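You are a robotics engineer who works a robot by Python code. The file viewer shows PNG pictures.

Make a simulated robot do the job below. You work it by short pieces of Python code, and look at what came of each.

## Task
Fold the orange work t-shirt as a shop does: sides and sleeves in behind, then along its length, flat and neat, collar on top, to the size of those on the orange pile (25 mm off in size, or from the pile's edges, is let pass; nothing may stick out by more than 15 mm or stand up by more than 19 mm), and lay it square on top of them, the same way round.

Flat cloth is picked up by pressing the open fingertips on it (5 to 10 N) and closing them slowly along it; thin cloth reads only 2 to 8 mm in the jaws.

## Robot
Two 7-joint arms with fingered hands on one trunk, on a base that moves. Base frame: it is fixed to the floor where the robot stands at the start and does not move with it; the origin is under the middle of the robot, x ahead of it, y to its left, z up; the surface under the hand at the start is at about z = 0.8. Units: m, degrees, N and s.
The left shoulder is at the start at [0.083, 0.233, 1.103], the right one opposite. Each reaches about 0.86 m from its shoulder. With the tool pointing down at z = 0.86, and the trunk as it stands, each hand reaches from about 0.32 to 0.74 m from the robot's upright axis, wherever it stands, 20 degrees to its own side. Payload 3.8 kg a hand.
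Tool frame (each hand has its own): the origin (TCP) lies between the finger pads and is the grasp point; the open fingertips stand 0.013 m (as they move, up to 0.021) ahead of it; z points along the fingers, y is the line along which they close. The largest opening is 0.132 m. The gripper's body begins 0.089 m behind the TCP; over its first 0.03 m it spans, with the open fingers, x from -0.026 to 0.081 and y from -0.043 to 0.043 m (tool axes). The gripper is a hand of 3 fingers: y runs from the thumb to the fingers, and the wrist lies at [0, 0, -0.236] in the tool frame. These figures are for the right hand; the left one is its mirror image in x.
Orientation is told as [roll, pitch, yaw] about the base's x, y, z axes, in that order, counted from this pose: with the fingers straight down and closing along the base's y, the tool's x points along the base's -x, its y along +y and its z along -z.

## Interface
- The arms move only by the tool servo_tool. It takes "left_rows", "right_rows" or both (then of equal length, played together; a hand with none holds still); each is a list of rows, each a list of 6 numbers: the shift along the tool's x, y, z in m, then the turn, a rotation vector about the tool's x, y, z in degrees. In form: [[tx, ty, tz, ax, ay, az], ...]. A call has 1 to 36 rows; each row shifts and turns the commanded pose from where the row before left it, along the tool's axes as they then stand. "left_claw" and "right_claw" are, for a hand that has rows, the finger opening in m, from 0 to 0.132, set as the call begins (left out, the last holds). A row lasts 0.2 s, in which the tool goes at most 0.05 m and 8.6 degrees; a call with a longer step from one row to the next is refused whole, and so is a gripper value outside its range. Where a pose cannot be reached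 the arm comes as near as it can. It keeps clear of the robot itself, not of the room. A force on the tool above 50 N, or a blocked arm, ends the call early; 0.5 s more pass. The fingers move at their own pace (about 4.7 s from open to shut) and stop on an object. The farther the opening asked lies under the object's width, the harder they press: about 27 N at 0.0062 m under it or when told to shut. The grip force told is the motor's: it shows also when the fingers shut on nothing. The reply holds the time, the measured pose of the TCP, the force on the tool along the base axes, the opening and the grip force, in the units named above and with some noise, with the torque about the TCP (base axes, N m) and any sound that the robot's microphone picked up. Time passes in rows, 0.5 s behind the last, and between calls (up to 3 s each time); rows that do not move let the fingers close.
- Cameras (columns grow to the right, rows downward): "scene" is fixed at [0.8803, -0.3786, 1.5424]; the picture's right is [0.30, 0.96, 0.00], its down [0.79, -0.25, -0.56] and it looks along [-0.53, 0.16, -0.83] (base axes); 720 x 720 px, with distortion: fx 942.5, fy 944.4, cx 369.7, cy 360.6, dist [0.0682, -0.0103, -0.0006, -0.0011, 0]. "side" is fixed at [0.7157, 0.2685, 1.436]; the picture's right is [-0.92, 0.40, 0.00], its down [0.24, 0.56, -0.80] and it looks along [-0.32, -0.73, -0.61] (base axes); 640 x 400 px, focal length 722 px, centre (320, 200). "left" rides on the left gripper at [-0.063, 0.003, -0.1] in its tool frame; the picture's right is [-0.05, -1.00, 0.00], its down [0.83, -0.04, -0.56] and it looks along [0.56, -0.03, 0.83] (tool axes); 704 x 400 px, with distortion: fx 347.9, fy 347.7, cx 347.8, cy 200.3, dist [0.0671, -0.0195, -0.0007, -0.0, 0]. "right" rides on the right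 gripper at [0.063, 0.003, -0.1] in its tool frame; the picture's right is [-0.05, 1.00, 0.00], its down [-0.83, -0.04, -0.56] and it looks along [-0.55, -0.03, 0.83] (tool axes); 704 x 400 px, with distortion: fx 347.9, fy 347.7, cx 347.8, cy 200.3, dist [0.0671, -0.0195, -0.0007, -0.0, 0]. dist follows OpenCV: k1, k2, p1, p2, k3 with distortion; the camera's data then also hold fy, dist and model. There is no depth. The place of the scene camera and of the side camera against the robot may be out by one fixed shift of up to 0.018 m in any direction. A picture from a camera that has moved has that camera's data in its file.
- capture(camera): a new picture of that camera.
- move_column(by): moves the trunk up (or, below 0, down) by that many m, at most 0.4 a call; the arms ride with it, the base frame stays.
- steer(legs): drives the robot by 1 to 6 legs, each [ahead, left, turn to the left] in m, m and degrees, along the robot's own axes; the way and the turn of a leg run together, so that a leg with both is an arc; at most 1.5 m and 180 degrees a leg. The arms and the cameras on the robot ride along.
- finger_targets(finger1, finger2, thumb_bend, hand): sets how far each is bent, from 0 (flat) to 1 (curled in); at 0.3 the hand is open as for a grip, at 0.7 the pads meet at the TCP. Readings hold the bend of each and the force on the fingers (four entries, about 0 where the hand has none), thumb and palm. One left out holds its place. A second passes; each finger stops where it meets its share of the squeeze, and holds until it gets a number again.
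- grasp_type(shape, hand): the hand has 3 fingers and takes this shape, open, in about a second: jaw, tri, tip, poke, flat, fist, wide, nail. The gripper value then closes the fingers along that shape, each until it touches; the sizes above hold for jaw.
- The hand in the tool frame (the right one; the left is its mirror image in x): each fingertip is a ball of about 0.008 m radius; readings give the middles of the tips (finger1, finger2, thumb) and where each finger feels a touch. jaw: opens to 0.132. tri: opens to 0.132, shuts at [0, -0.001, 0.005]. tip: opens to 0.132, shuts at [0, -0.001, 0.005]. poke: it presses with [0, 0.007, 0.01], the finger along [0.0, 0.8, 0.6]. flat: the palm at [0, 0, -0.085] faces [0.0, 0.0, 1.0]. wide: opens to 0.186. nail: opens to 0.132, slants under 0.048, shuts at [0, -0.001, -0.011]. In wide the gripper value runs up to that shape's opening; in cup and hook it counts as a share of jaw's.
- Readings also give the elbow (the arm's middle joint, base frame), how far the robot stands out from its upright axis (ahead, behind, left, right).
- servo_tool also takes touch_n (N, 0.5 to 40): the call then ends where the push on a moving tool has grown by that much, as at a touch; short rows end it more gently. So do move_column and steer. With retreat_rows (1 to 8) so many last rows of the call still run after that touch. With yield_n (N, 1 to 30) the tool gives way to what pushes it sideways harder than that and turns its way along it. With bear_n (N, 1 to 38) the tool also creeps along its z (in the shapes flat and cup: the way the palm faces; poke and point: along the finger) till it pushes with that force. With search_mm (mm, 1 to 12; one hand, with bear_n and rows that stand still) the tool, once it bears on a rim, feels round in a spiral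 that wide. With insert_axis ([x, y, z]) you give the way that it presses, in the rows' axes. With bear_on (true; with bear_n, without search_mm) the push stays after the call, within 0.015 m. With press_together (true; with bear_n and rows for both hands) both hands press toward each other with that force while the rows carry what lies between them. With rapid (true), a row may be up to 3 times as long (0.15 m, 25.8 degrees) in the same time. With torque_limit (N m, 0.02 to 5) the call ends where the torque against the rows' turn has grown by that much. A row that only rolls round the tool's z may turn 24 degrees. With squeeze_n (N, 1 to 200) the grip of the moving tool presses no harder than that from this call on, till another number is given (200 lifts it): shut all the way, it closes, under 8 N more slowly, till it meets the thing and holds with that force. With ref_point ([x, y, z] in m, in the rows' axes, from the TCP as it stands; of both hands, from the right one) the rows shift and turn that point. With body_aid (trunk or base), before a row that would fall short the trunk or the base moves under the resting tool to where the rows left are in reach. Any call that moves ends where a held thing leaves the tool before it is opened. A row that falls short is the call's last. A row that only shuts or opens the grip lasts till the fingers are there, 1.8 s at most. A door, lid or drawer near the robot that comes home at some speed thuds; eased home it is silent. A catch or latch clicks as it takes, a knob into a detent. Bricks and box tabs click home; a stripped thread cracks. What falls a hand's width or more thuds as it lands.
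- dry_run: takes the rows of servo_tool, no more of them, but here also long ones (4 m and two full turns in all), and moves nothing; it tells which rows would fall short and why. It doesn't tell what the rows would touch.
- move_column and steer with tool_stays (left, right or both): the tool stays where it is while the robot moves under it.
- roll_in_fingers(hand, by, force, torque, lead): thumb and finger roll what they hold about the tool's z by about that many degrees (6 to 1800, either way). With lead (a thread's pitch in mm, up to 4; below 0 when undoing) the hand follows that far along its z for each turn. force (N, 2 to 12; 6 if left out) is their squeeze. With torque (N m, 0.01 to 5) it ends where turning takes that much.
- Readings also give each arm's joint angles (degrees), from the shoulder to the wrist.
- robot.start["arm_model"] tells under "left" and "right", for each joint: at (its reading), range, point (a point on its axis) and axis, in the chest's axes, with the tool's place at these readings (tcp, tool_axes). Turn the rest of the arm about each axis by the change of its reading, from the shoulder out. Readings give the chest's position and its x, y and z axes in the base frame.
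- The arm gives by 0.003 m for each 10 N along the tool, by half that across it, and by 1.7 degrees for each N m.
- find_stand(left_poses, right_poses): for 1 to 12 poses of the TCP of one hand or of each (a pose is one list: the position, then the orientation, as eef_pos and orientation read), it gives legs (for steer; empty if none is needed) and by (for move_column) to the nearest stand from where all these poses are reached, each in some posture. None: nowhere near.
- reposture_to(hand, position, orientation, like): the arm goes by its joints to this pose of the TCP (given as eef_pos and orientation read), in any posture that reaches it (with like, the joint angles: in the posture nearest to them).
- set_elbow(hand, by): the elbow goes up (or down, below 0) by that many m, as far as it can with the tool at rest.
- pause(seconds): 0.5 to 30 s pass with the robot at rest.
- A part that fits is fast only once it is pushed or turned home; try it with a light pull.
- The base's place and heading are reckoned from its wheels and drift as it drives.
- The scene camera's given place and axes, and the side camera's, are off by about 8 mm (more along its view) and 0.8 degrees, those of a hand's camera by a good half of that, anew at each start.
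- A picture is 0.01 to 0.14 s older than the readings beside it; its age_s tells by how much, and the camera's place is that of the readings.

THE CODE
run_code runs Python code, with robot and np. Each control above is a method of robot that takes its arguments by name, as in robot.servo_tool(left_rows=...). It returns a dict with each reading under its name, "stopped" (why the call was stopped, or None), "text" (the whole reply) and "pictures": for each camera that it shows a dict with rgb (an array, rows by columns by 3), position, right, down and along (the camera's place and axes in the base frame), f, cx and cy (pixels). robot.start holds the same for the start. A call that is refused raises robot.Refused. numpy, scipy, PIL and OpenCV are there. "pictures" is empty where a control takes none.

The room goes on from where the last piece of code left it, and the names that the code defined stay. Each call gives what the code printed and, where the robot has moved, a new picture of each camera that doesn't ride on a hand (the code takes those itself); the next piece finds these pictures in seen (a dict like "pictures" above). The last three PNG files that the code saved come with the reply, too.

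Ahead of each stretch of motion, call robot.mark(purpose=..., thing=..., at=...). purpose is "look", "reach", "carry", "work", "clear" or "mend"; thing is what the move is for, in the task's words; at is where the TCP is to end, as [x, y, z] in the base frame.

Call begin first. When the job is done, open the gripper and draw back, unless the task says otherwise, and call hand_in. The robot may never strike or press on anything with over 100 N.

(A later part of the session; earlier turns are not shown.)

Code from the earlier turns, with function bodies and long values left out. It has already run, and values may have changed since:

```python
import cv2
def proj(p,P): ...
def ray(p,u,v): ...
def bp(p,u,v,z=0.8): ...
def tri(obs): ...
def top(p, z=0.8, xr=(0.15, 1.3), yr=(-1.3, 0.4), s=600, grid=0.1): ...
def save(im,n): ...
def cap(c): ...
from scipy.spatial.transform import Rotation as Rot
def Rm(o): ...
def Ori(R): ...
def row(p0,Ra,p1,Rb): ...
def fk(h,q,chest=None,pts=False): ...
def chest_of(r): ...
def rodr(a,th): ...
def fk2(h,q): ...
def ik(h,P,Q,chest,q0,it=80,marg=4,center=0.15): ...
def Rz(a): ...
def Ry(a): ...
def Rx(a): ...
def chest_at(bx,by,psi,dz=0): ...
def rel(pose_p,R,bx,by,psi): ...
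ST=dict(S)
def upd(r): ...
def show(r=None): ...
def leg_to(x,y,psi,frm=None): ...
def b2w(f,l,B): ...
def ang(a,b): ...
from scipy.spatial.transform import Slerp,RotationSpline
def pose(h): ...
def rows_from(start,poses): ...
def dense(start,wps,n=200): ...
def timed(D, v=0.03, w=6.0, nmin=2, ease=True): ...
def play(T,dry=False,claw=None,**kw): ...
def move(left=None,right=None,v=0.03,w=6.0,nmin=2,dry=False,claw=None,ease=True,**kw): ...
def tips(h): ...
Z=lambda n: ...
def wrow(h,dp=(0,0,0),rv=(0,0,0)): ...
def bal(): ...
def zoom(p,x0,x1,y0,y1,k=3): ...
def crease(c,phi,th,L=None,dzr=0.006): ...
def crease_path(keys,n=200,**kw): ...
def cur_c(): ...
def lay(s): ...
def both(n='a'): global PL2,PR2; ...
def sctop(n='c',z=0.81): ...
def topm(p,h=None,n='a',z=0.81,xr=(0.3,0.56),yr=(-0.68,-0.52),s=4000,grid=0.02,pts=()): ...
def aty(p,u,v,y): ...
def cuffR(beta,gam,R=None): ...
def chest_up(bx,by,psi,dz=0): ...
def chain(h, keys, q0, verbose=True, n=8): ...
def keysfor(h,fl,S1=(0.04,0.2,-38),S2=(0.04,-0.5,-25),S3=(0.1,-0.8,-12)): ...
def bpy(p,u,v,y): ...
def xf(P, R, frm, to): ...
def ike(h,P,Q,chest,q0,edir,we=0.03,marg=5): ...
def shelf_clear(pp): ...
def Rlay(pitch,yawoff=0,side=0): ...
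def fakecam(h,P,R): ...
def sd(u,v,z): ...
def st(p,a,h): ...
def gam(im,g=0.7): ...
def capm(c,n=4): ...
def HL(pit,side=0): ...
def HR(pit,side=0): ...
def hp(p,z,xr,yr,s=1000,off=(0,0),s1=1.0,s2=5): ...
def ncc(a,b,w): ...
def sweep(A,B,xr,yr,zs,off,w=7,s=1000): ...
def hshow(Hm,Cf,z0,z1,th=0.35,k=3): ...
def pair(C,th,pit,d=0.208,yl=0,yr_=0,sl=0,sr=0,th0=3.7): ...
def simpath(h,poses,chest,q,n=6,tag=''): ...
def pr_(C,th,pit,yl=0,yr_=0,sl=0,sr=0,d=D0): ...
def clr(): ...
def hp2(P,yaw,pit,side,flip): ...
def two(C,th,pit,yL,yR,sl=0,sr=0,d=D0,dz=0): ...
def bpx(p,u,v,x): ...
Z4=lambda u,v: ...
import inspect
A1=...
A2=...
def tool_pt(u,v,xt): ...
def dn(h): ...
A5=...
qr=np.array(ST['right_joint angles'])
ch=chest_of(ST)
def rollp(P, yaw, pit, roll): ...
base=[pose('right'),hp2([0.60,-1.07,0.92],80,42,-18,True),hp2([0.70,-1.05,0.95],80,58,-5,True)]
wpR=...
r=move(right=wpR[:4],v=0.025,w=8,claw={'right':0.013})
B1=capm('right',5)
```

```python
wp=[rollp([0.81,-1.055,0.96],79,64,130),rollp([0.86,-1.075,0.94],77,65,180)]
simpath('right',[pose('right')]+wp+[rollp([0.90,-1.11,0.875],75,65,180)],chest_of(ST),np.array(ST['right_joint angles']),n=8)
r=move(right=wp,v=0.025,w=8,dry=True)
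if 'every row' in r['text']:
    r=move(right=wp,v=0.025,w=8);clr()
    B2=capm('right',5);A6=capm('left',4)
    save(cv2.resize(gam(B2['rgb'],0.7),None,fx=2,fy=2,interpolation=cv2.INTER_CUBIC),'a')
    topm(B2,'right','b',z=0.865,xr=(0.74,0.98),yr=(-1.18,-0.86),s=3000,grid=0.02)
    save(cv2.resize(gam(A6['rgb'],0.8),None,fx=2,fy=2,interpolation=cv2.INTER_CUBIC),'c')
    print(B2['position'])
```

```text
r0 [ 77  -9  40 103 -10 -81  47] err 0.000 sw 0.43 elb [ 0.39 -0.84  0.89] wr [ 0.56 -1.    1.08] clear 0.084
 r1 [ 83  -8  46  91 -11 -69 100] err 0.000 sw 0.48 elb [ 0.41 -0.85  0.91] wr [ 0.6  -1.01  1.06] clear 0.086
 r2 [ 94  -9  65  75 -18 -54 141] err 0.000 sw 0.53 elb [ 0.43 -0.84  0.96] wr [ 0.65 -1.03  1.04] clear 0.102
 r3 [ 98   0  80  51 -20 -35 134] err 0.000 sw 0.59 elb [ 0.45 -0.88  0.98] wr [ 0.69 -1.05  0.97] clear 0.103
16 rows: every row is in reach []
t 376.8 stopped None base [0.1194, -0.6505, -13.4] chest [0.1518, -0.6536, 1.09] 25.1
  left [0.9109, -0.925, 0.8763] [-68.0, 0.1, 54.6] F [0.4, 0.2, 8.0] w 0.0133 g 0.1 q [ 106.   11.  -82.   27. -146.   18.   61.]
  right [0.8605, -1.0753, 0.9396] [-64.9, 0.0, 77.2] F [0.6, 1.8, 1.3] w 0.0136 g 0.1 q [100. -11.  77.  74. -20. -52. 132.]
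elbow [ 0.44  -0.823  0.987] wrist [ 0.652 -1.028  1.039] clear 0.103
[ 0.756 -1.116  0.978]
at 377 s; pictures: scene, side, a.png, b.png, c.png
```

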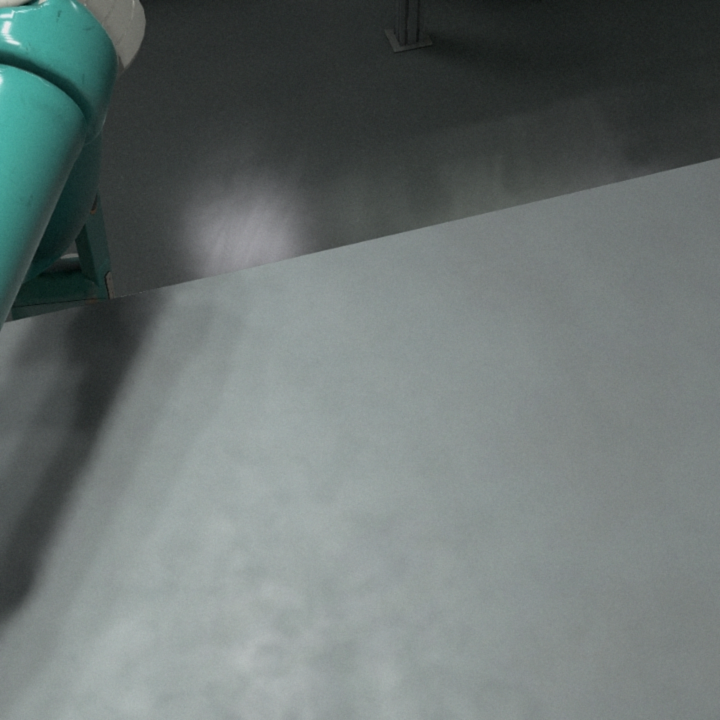

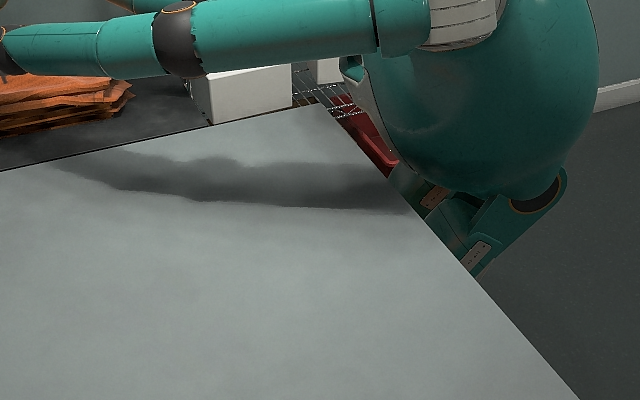

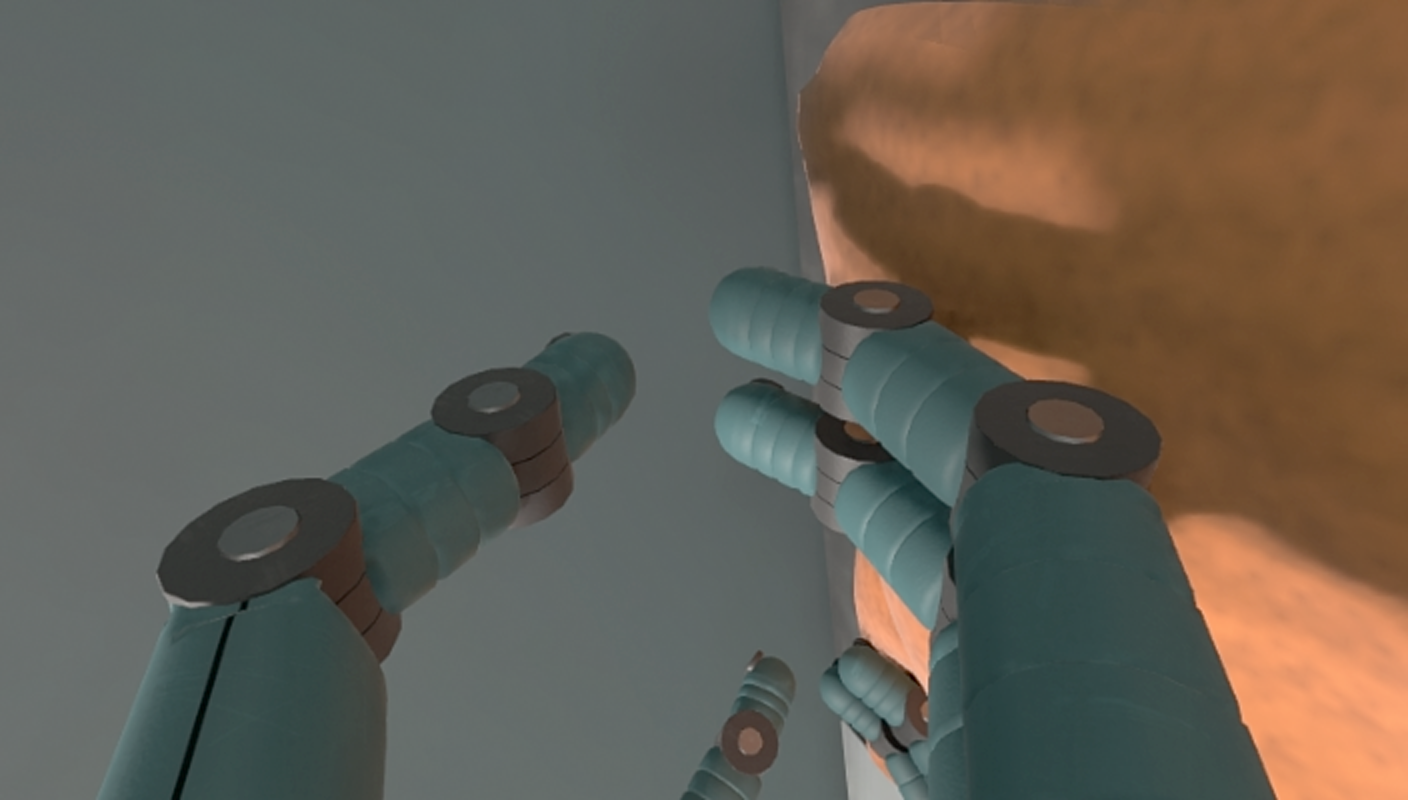

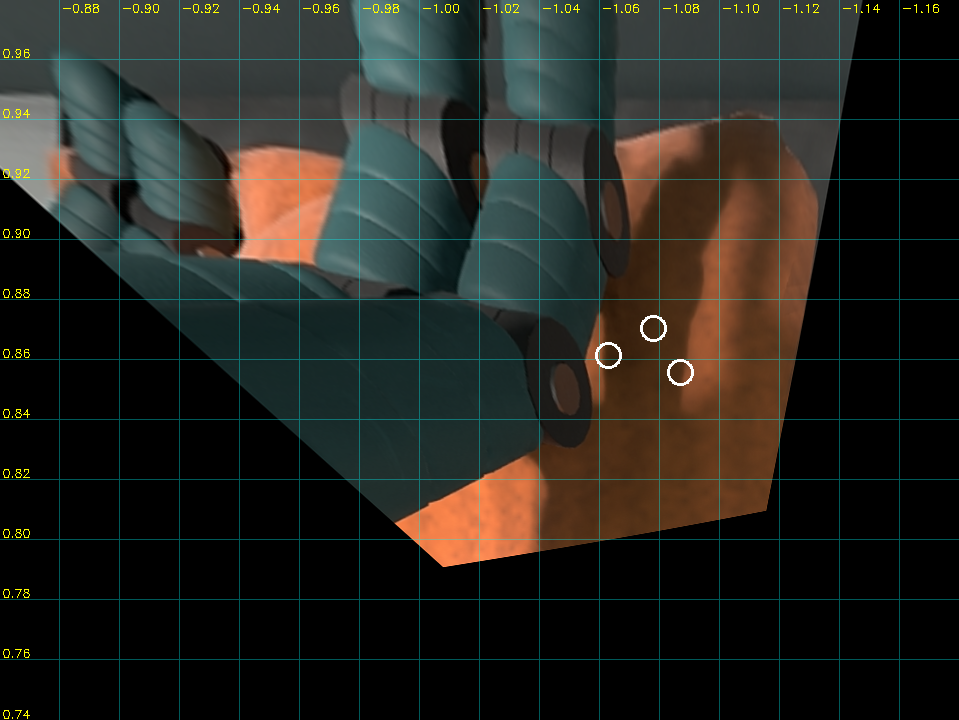

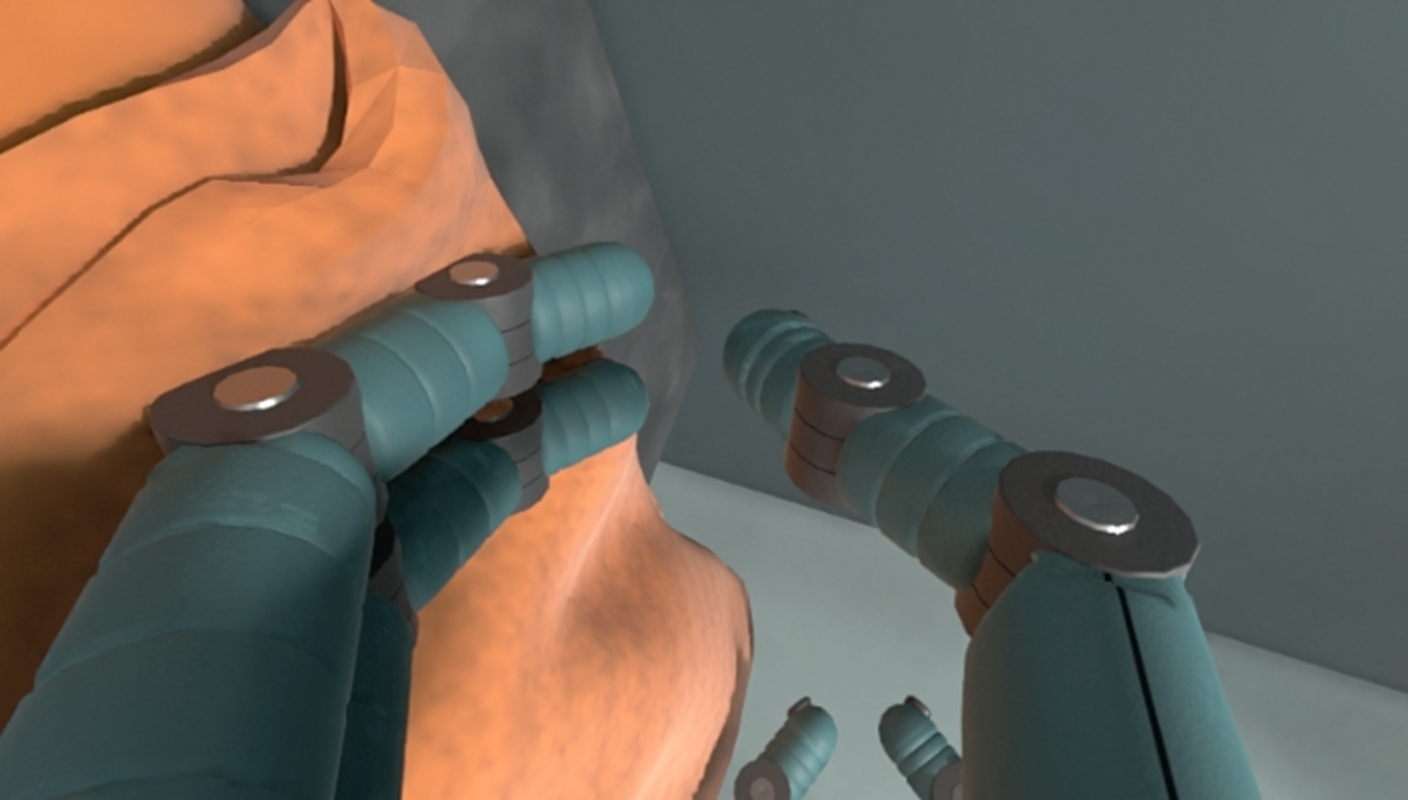

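```python
print(tri([(B1,822/2,168/2),(B2,800/2,92/2)]))
print(tri([(B1,822/2,168/2),(A6,745/2,578/2)]))
print(tri([(B2,800/2,92/2),(A6,745/2,578/2)]))
print(tri([(A1,978/2,610/2),(A2,794/2,632/2)]),tri([(A2,794/2,632/2),(B2,800/2,92/2)]))
print('left tips in B2',proj(B2,np.array(tips('left')))*2,'right tips in A6',proj(A6,np.array(tips('right')))*2)
print('table far corner',np.round(bp(B1,862/2,105/2,0.8),3),np.round(bp(A2,885/2,563/2,0.8),3),np.round(bp(A6,655/2,465/2,0.8),3))
```

```text
(array([ 0.897, -1.115,  0.886]), [np.float64(0.004983270632680261), np.float64(0.004983270632680104)])
(array([ 0.906, -1.119,  0.867]), [np.float64(0.0027855291500434635), np.float64(0.0027855291500434244)])
(array([ 0.909, -1.117,  0.873]), [np.float64(0.008933415521182026), np.float64(0.00893341552118217)])
(array([ 0.892, -1.091,  0.876]), [np.float64(0.00012450495739281292), np.float64(0.0001245049573927629)]) (array([ 0.908, -1.115,  0.872]), [np.float64(0.011024717866977913), np.float64(0.011024717866978026)])
left tips in B2 [[892.698 696.966]
 [916.585 680.903]
 [821.764 694.32 ]] right tips in A6 [[856.354 764.7  ]
 [866.12  751.715]
 [961.314 755.269]]
table far corner [ 1.031 -1.187  0.8  ] [ 1.016 -1.161  0.8  ] [ 0.946 -1.148  0.8  ]
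at 377 s; pictures: none, as the robot has not moved
```

```python
robot.mark(purpose="work",thing="press the fold of the orange t-shirt flat",at=[0.89,-1.055,0.882])
wp=[rollp([0.885,-1.058,0.925],78,65,180),rollp([0.89,-1.055,0.897],78,65,180)]
r=move(right=wp,v=0.009,w=3);F0=np.array(r['right_contact_force'])
r=robot.servo_tool(right_rows=Z(9),bear_n=8,insert_axis=dn('right'));upd(r);show(r)
B3=capm('right',4);A7=capm('left',4)
save(cv2.resize(gam(B3['rgb'],0.7),None,fx=2,fy=2,interpolation=cv2.INTER_CUBIC),'a')
save(cv2.resize(gam(A7['rgb'],0.8),None,fx=2,fy=2,interpolation=cv2.INTER_CUBIC),'b')
```

```text
t 379.1 stopped None base [0.1194, -0.6505, -13.4] chest [0.1515, -0.6535, 1.0901] 25.0
  left [0.911, -0.9248, 0.8766] [-68.0, 0.1, 54.6] F [0.7, -0.3, 7.6] w 0.0133 g 0.1 q [ 106.   11.  -82.   27. -146.   18.   61.]
  right [0.8898, -1.0548, 0.898] [-64.9, 0.2, 77.7] F [0.1, 1.6, 4.2] w 0.0133 g 0.1 q [ 98.  -9.  77.  63. -21. -42. 134.]
t 381.2 stopped None base [0.1194, -0.6505, -13.4] chest [0.1513, -0.6533, 1.0901] 25.0
  left [0.9109, -0.9247, 0.8767] [-68.1, 0.1, 54.6] F [0.9, -0.7, 7.7] w 0.0133 g 0.1 q [ 106.   11.  -82.   26. -146.   18.   61.]
  right [0.8903, -1.0543, 0.894] [-64.9, 0.2, 77.7] F [0.2, 1.8, 7.3] w 0.0129 g 0.0 q [ 98.  -9.  77.  63. -20. -41. 134.]
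at 381 s; pictures: scene, side, a.png, b.png
```

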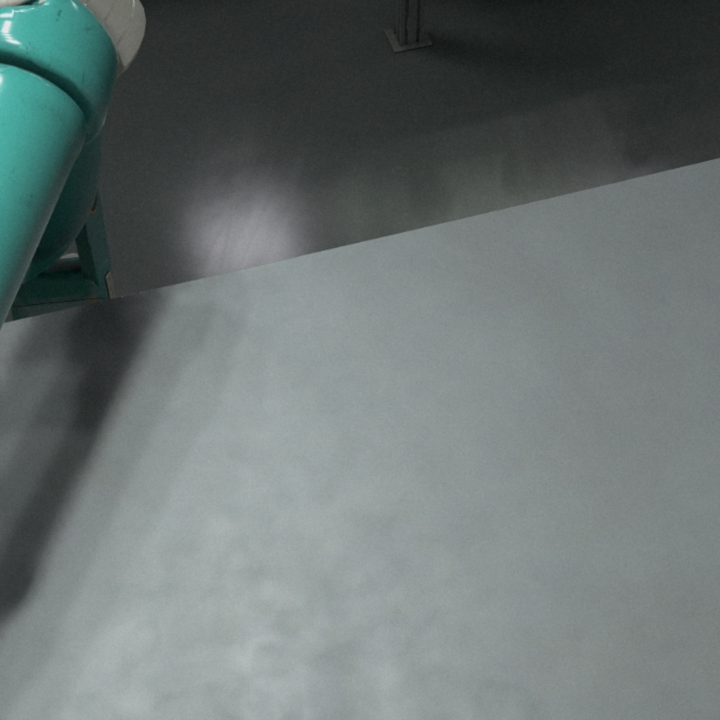

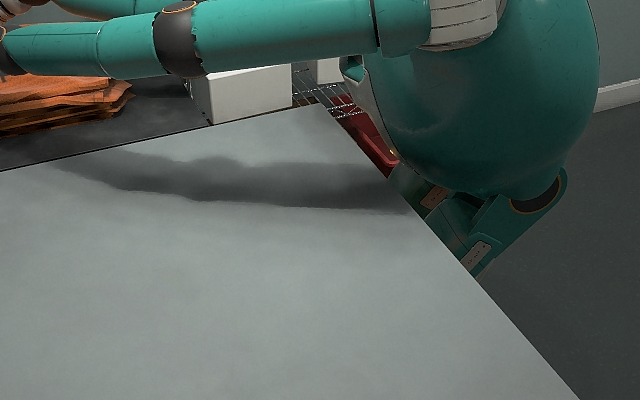

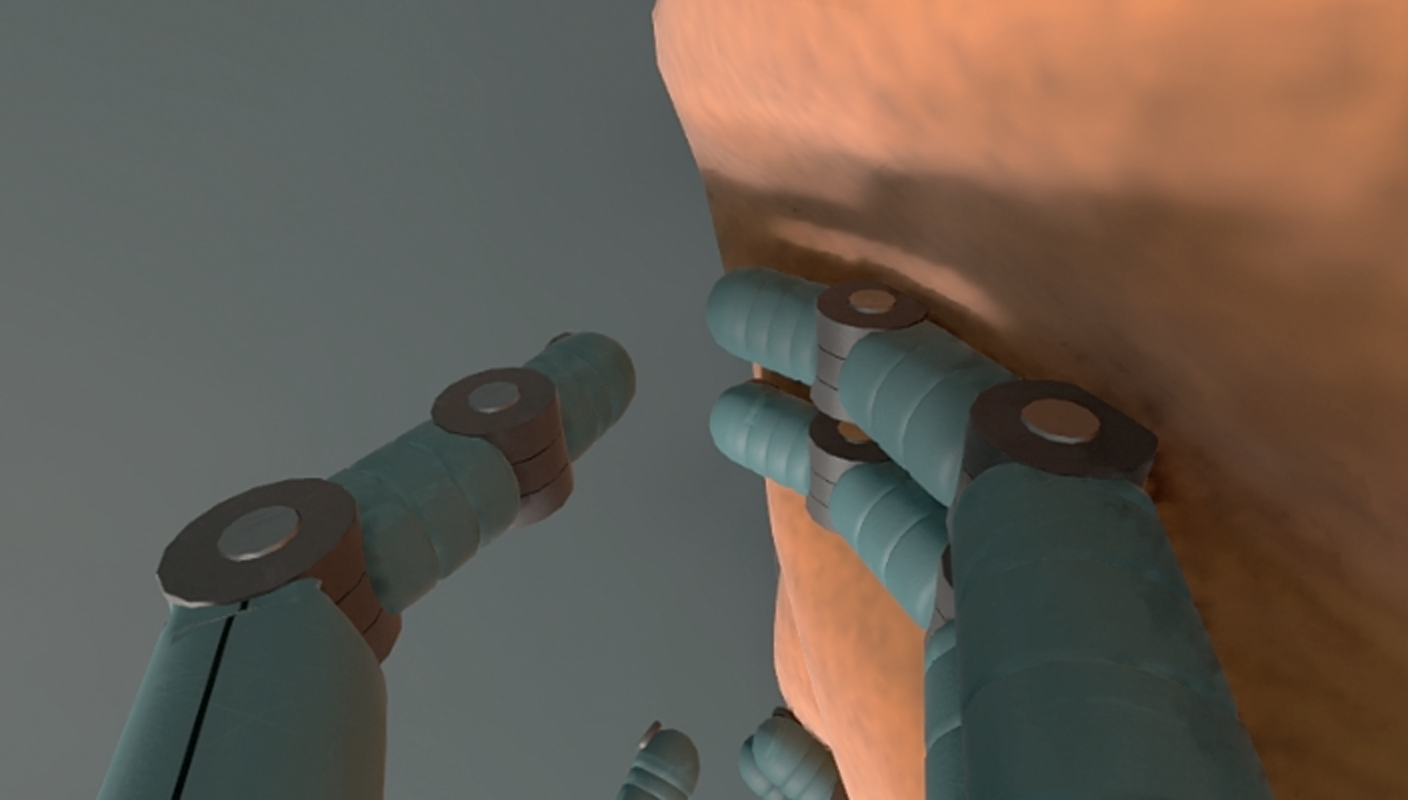

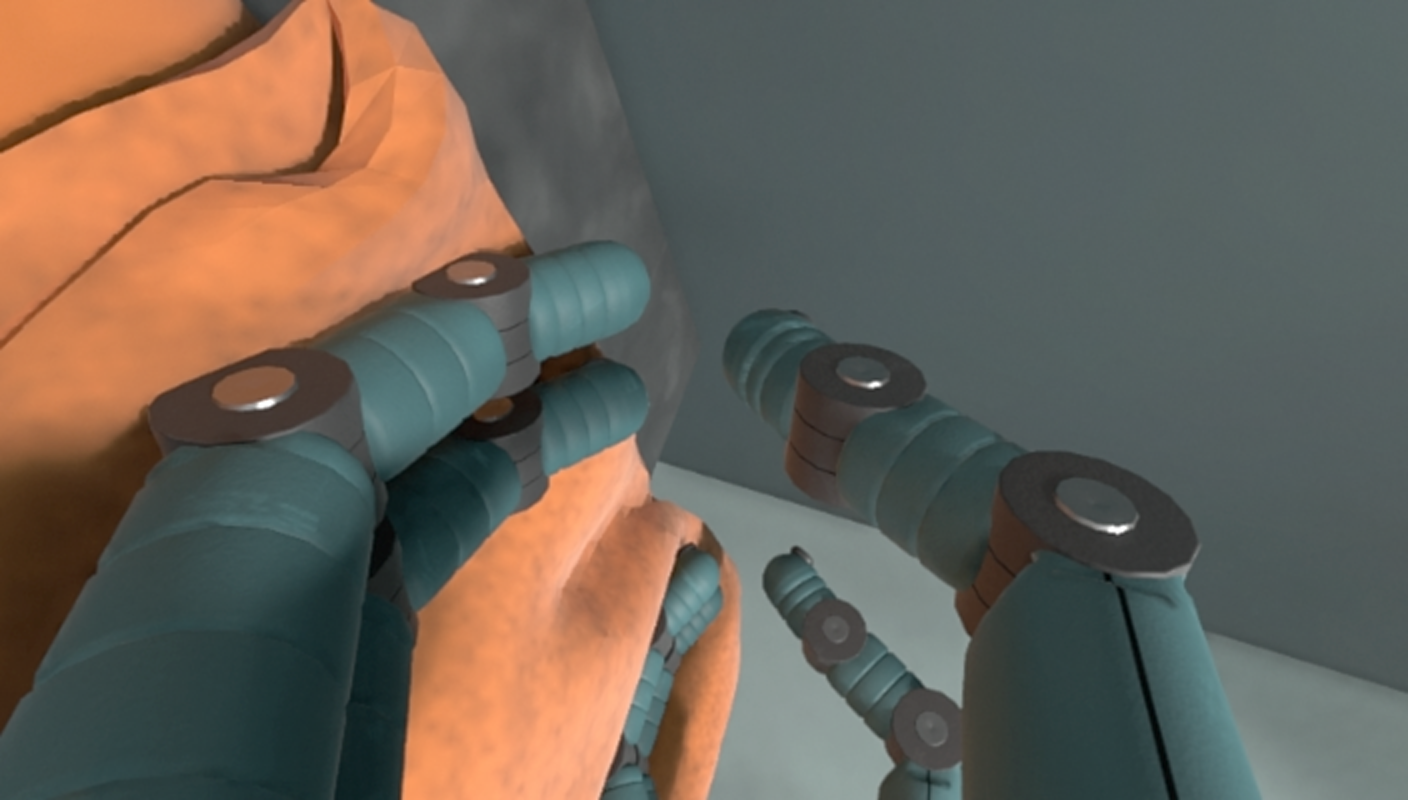

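```python
print('right tips',tips('right'),proj(A7,np.array(tips('right')))*2, np.round(bpy(A7,700/2,572/2,-1.04),3),np.round(bpy(A7,787/2,575/2,-1.055),3))
def hop(h,P,R,zl,zd,F,n=5,v=0.009):
    p0,Rr=pose(h);P=np.array(P,float)
    Rm=Slerp([0,1],Rot.from_matrix([Rr,R]))([0.15,0.85]).as_matrix()
    a=np.r_[p0[:2]*0.88+P*0.12,zl];b=np.r_[p0[:2]*0.12+P*0.88,zl]
    wp=[(a,Rm[0]),(b,Rm[1]),(np.r_[P,zd],R)]
    D={h:dense(pose(h),wp)};T=timed(D,v,4,2,True);rows=rows_from(pose(h),T[h])
    r=robot.dry_run(**{h+'_rows':rows})
    if 'every row' not in r['text']: print(r['text'][:400]);return None
    r=upd(robot.servo_tool(**{h+'_rows':rows}));f0=r[h+'_contact_force']
    if r['stopped']: print('stopped',r['stopped']);return None
    r=upd(robot.servo_tool(**{h+'_rows':Z(n)},bear_n=F,insert_axis=dn(h)))
    print(h,'at',r[h+'_eef_pos'],'F before',f0,'after',r[h+'_contact_force'],r['stopped'],'t',r['time']);return r
robot.mark(purpose="work",thing="press the fold of the orange t-shirt flat",at=[0.905,-1.10,0.89])
r=hop('right',(0.905,-1.102),rollp([0,0,0],76,66,180)[1],0.925,0.898,11,n=6);clr()
B3=capm('right',4);A7=capm('left',4)
save(cv2.resize(gam(B3['rgb'],0.7),None,fx=2,fy=2,interpolation=cv2.INTER_CUBIC),'a')
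save(cv2.resize(gam(A7['rgb'],0.8),None,fx=2,fy=2,interpolation=cv2.INTER_CUBIC),'b')
```

```text
right tips [[ 0.887 -1.066  0.88 ]
 [ 0.891 -1.042  0.879]
 [ 0.9   -1.057  0.907]] [[750.755 617.594]
 [746.27  595.507]
 [840.984 601.326]] [ 0.893 -1.04   0.864] [ 0.902 -1.055  0.888]
right at [0.9046, -1.1029, 0.8906] F before [0.9, 1.9, 5.4] after [0.4, 2.1, 6.9] None t 386.1
elbow [ 0.447 -0.884  0.987] wrist [ 0.695 -1.052  0.987] clear 0.103
at 386 s; pictures: scene, side, a.png, b.png
```

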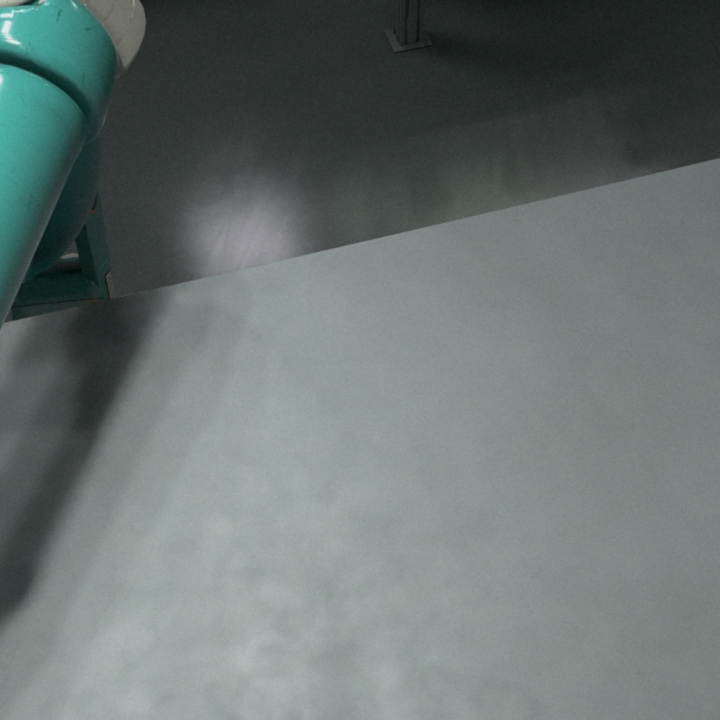

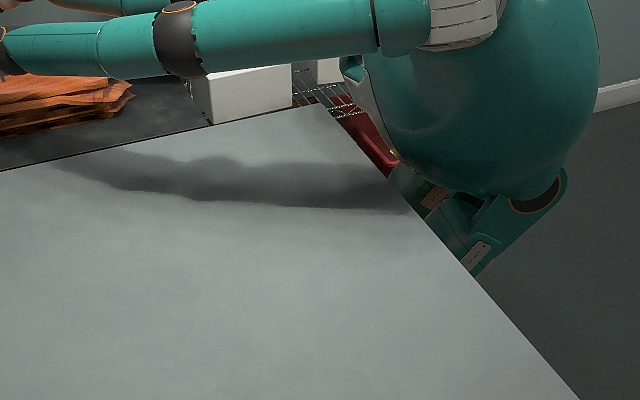

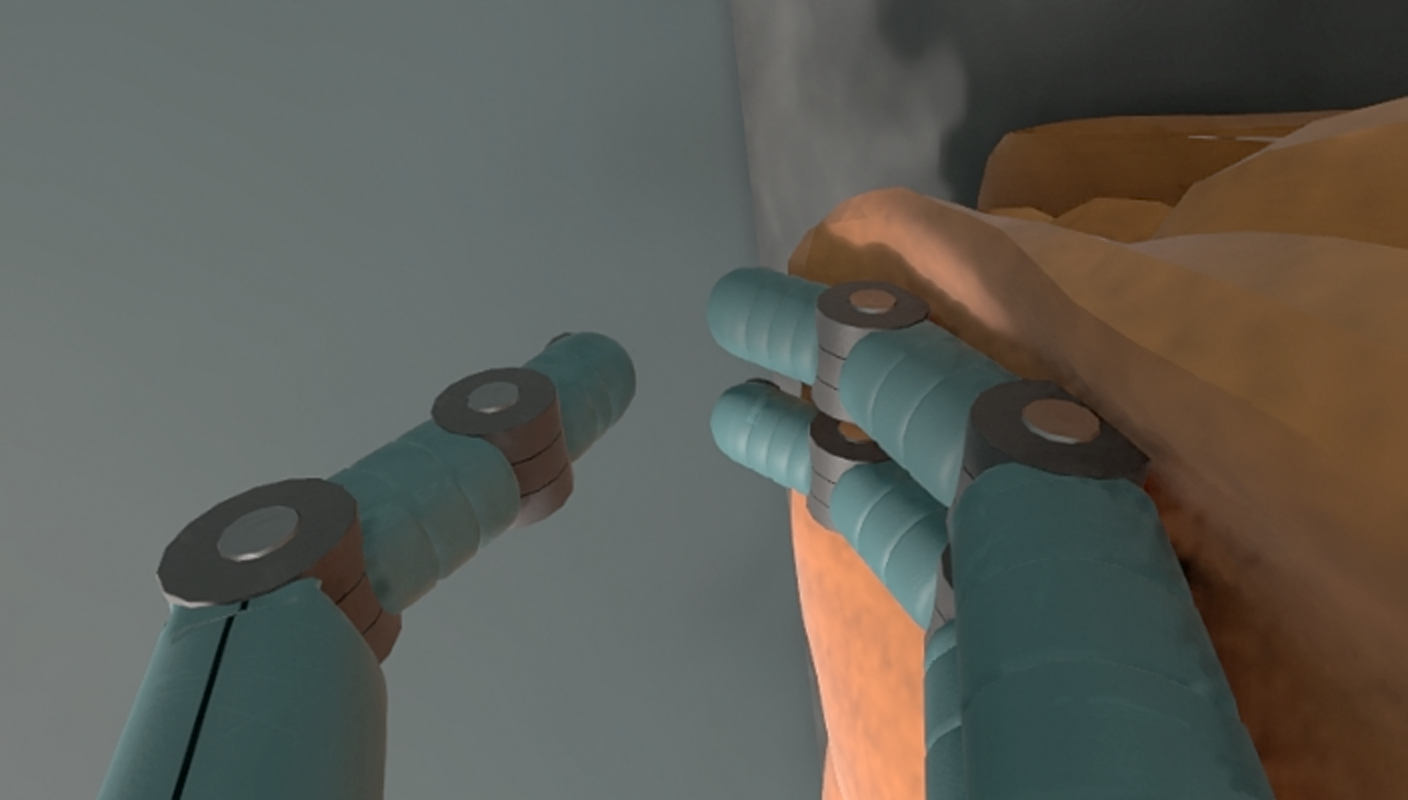

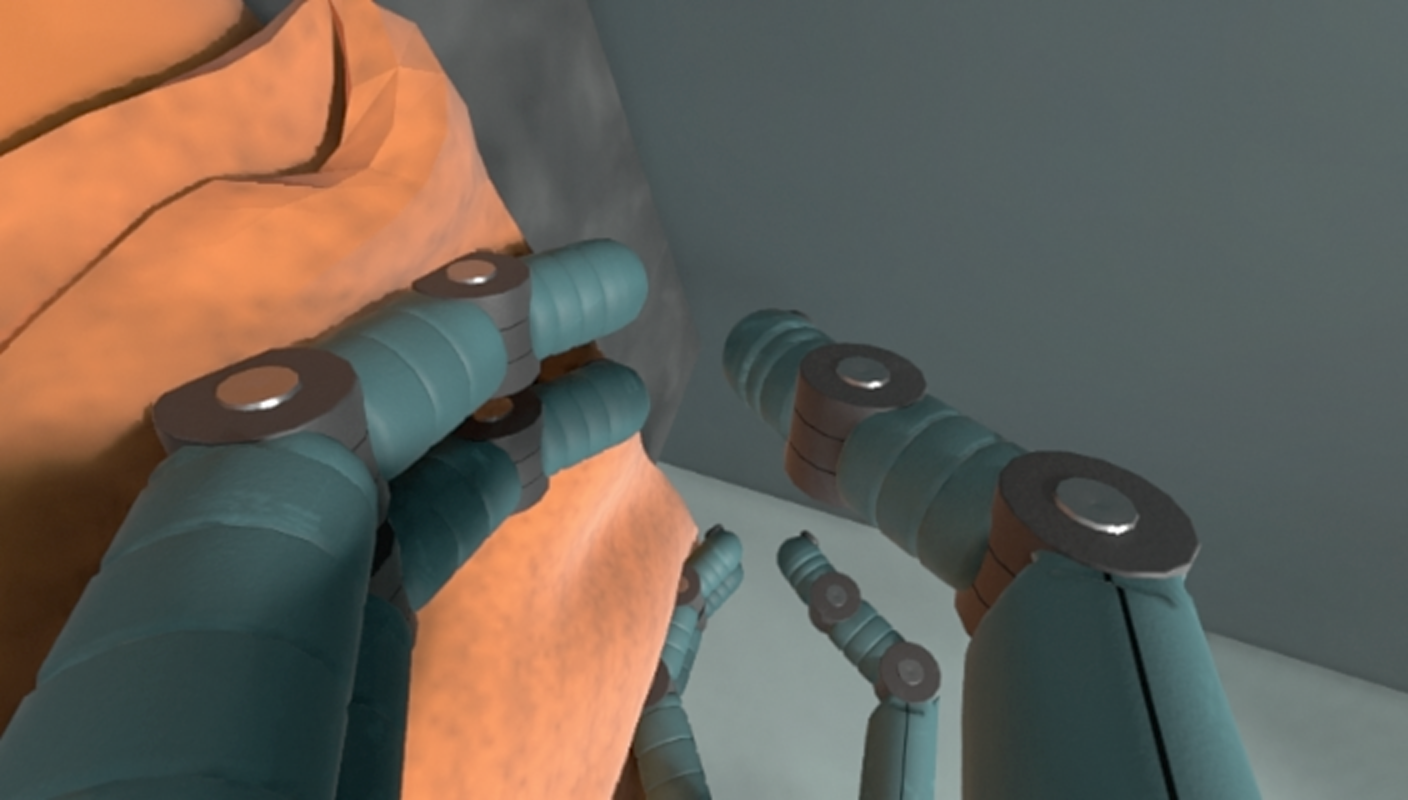

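```python
r=robot.servo_tool(right_rows=Z(7),bear_n=13,insert_axis=dn('right'));upd(r);show(r)
B3=capm('right',4);A7=capm('left',4)
save(cv2.resize(gam(B3['rgb'],0.6),None,fx=2,fy=2,interpolation=cv2.INTER_CUBIC),'a')
save(cv2.resize(gam(A7['rgb'],0.8),None,fx=2,fy=2,interpolation=cv2.INTER_CUBIC),'b')
im=topm(B3,'right','c',z=0.85,xr=(0.80,0.96),yr=(-1.18,-1.04),s=5000,grid=0.02);save(gam(im,0.6),'c')
print(B3['position'])
```

```text
t 387.6 stopped None base [0.1194, -0.6505, -13.4] chest [0.1509, -0.653, 1.09] 25.0
  left [0.9106, -0.9246, 0.8769] [-68.2, 0.1, 54.6] F [1.6, -1.3, 7.3] w 0.0133 g 0.1 q [ 106.   11.  -82.   26. -146.   17.   61.]
  right [0.9045, -1.1031, 0.8883] [-65.8, -0.2, 76.1] F [-0.2, 2.5, 12.0] w 0.0122 g 0.0 q [ 98.   0.  78.  50. -19. -36. 135.]
[ 0.799 -1.142  0.926]
at 388 s; pictures: scene, side, a.png, b.png, c.png
```

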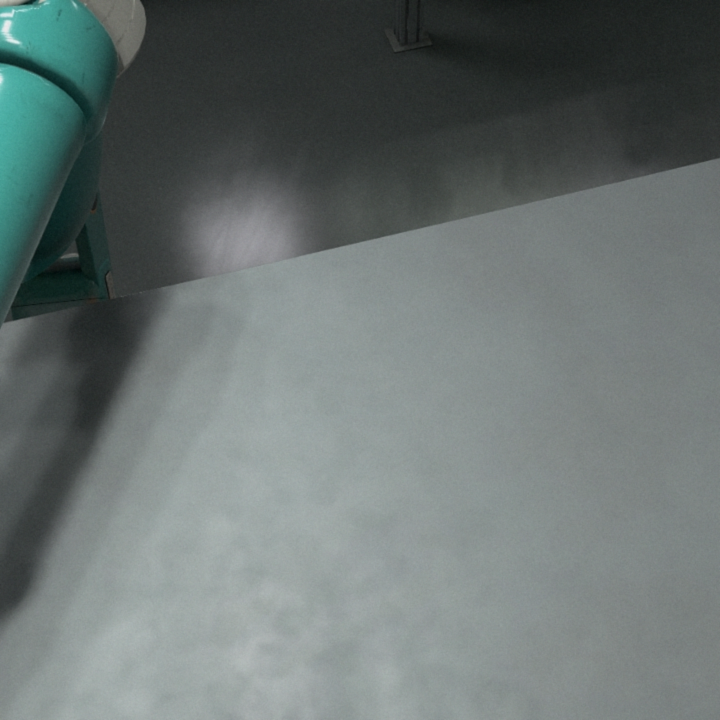

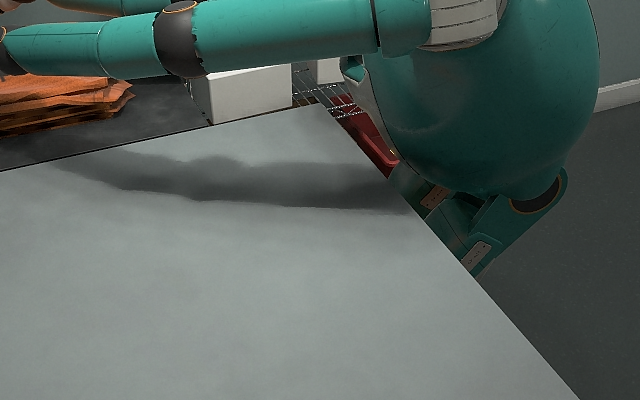

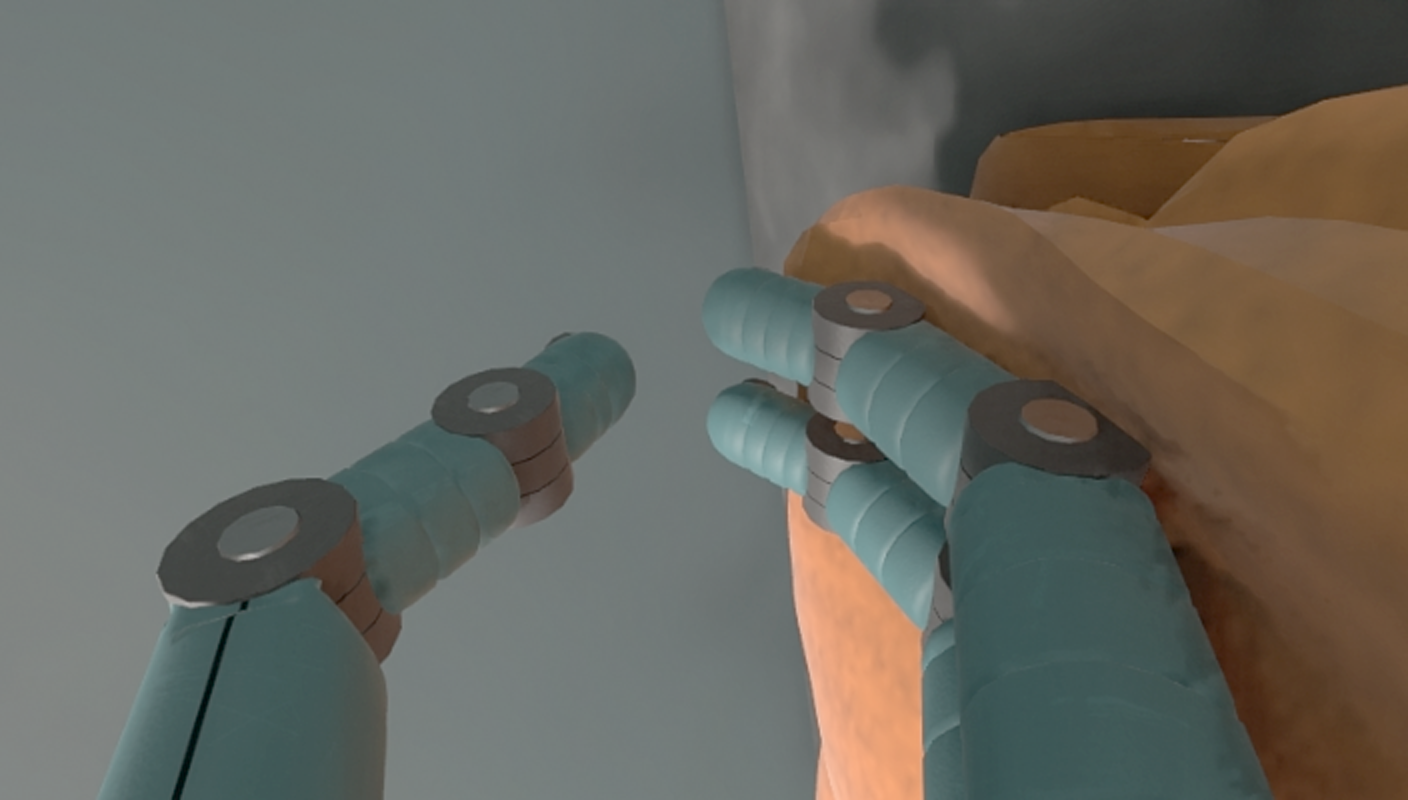

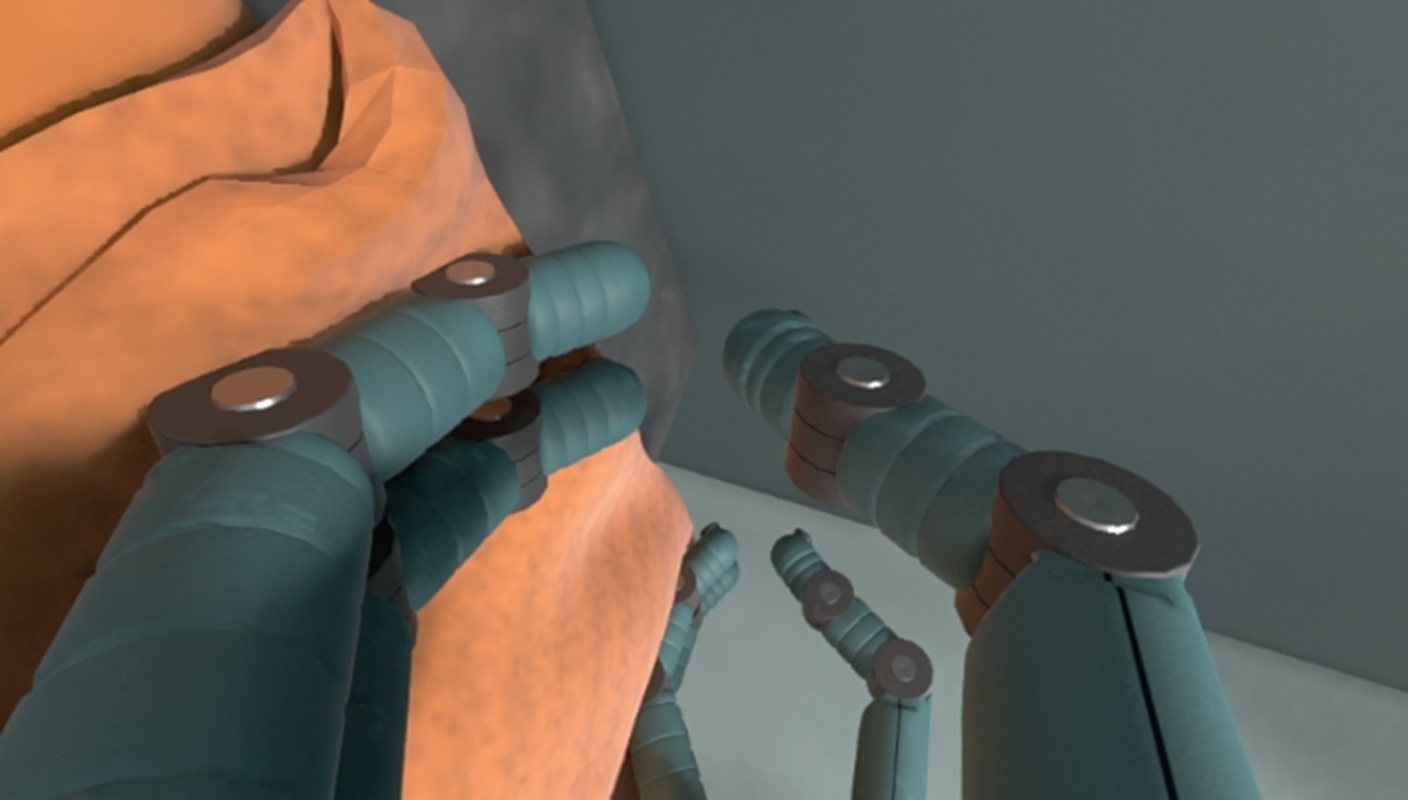

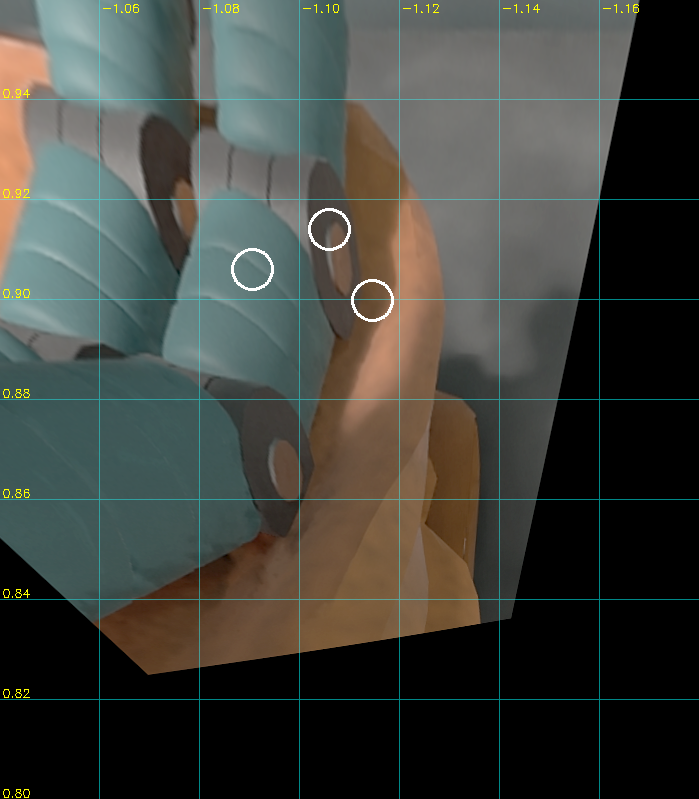

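```python
robot.mark(purpose="work",thing="press the fold of the orange t-shirt flat",at=[0.914,-0.987,0.889])
for y,yaw in ((-1.062,79),(-1.022,82),(-0.987,85)):
    r=hop('right',(0.914,y),rollp([0,0,0],yaw,65,180)[1],0.918,0.892,13,n=5)
    if r is None: break
clr()
B3=capm('right',4);A7=capm('left',4)
save(cv2.resize(gam(B3['rgb'],0.7),None,fx=2,fy=2,interpolation=cv2.INTER_CUBIC),'a')
save(cv2.resize(gam(A7['rgb'],0.8),None,fx=2,fy=2,interpolation=cv2.INTER_CUBIC),'b')
```

```text
right at [0.9141, -1.062, 0.8876] F before [0.3, 2.2, 8.7] after [0.7, 2.2, 12.9] None t 392.0
right at [0.9137, -1.0223, 0.8873] F before [0.1, 2.0, 8.2] after [0.2, 2.7, 12.9] None t 396.2
right at [0.9135, -0.9864, 0.8834] F before [0.6, 2.3, 5.9] after [-0.1, 2.7, 11.7] None t 400.6
elbow [ 0.437 -0.825  0.98 ] wrist [ 0.7   -0.967  0.984] clear 0.104
at 401 s; pictures: scene, side, a.png, b.png
```

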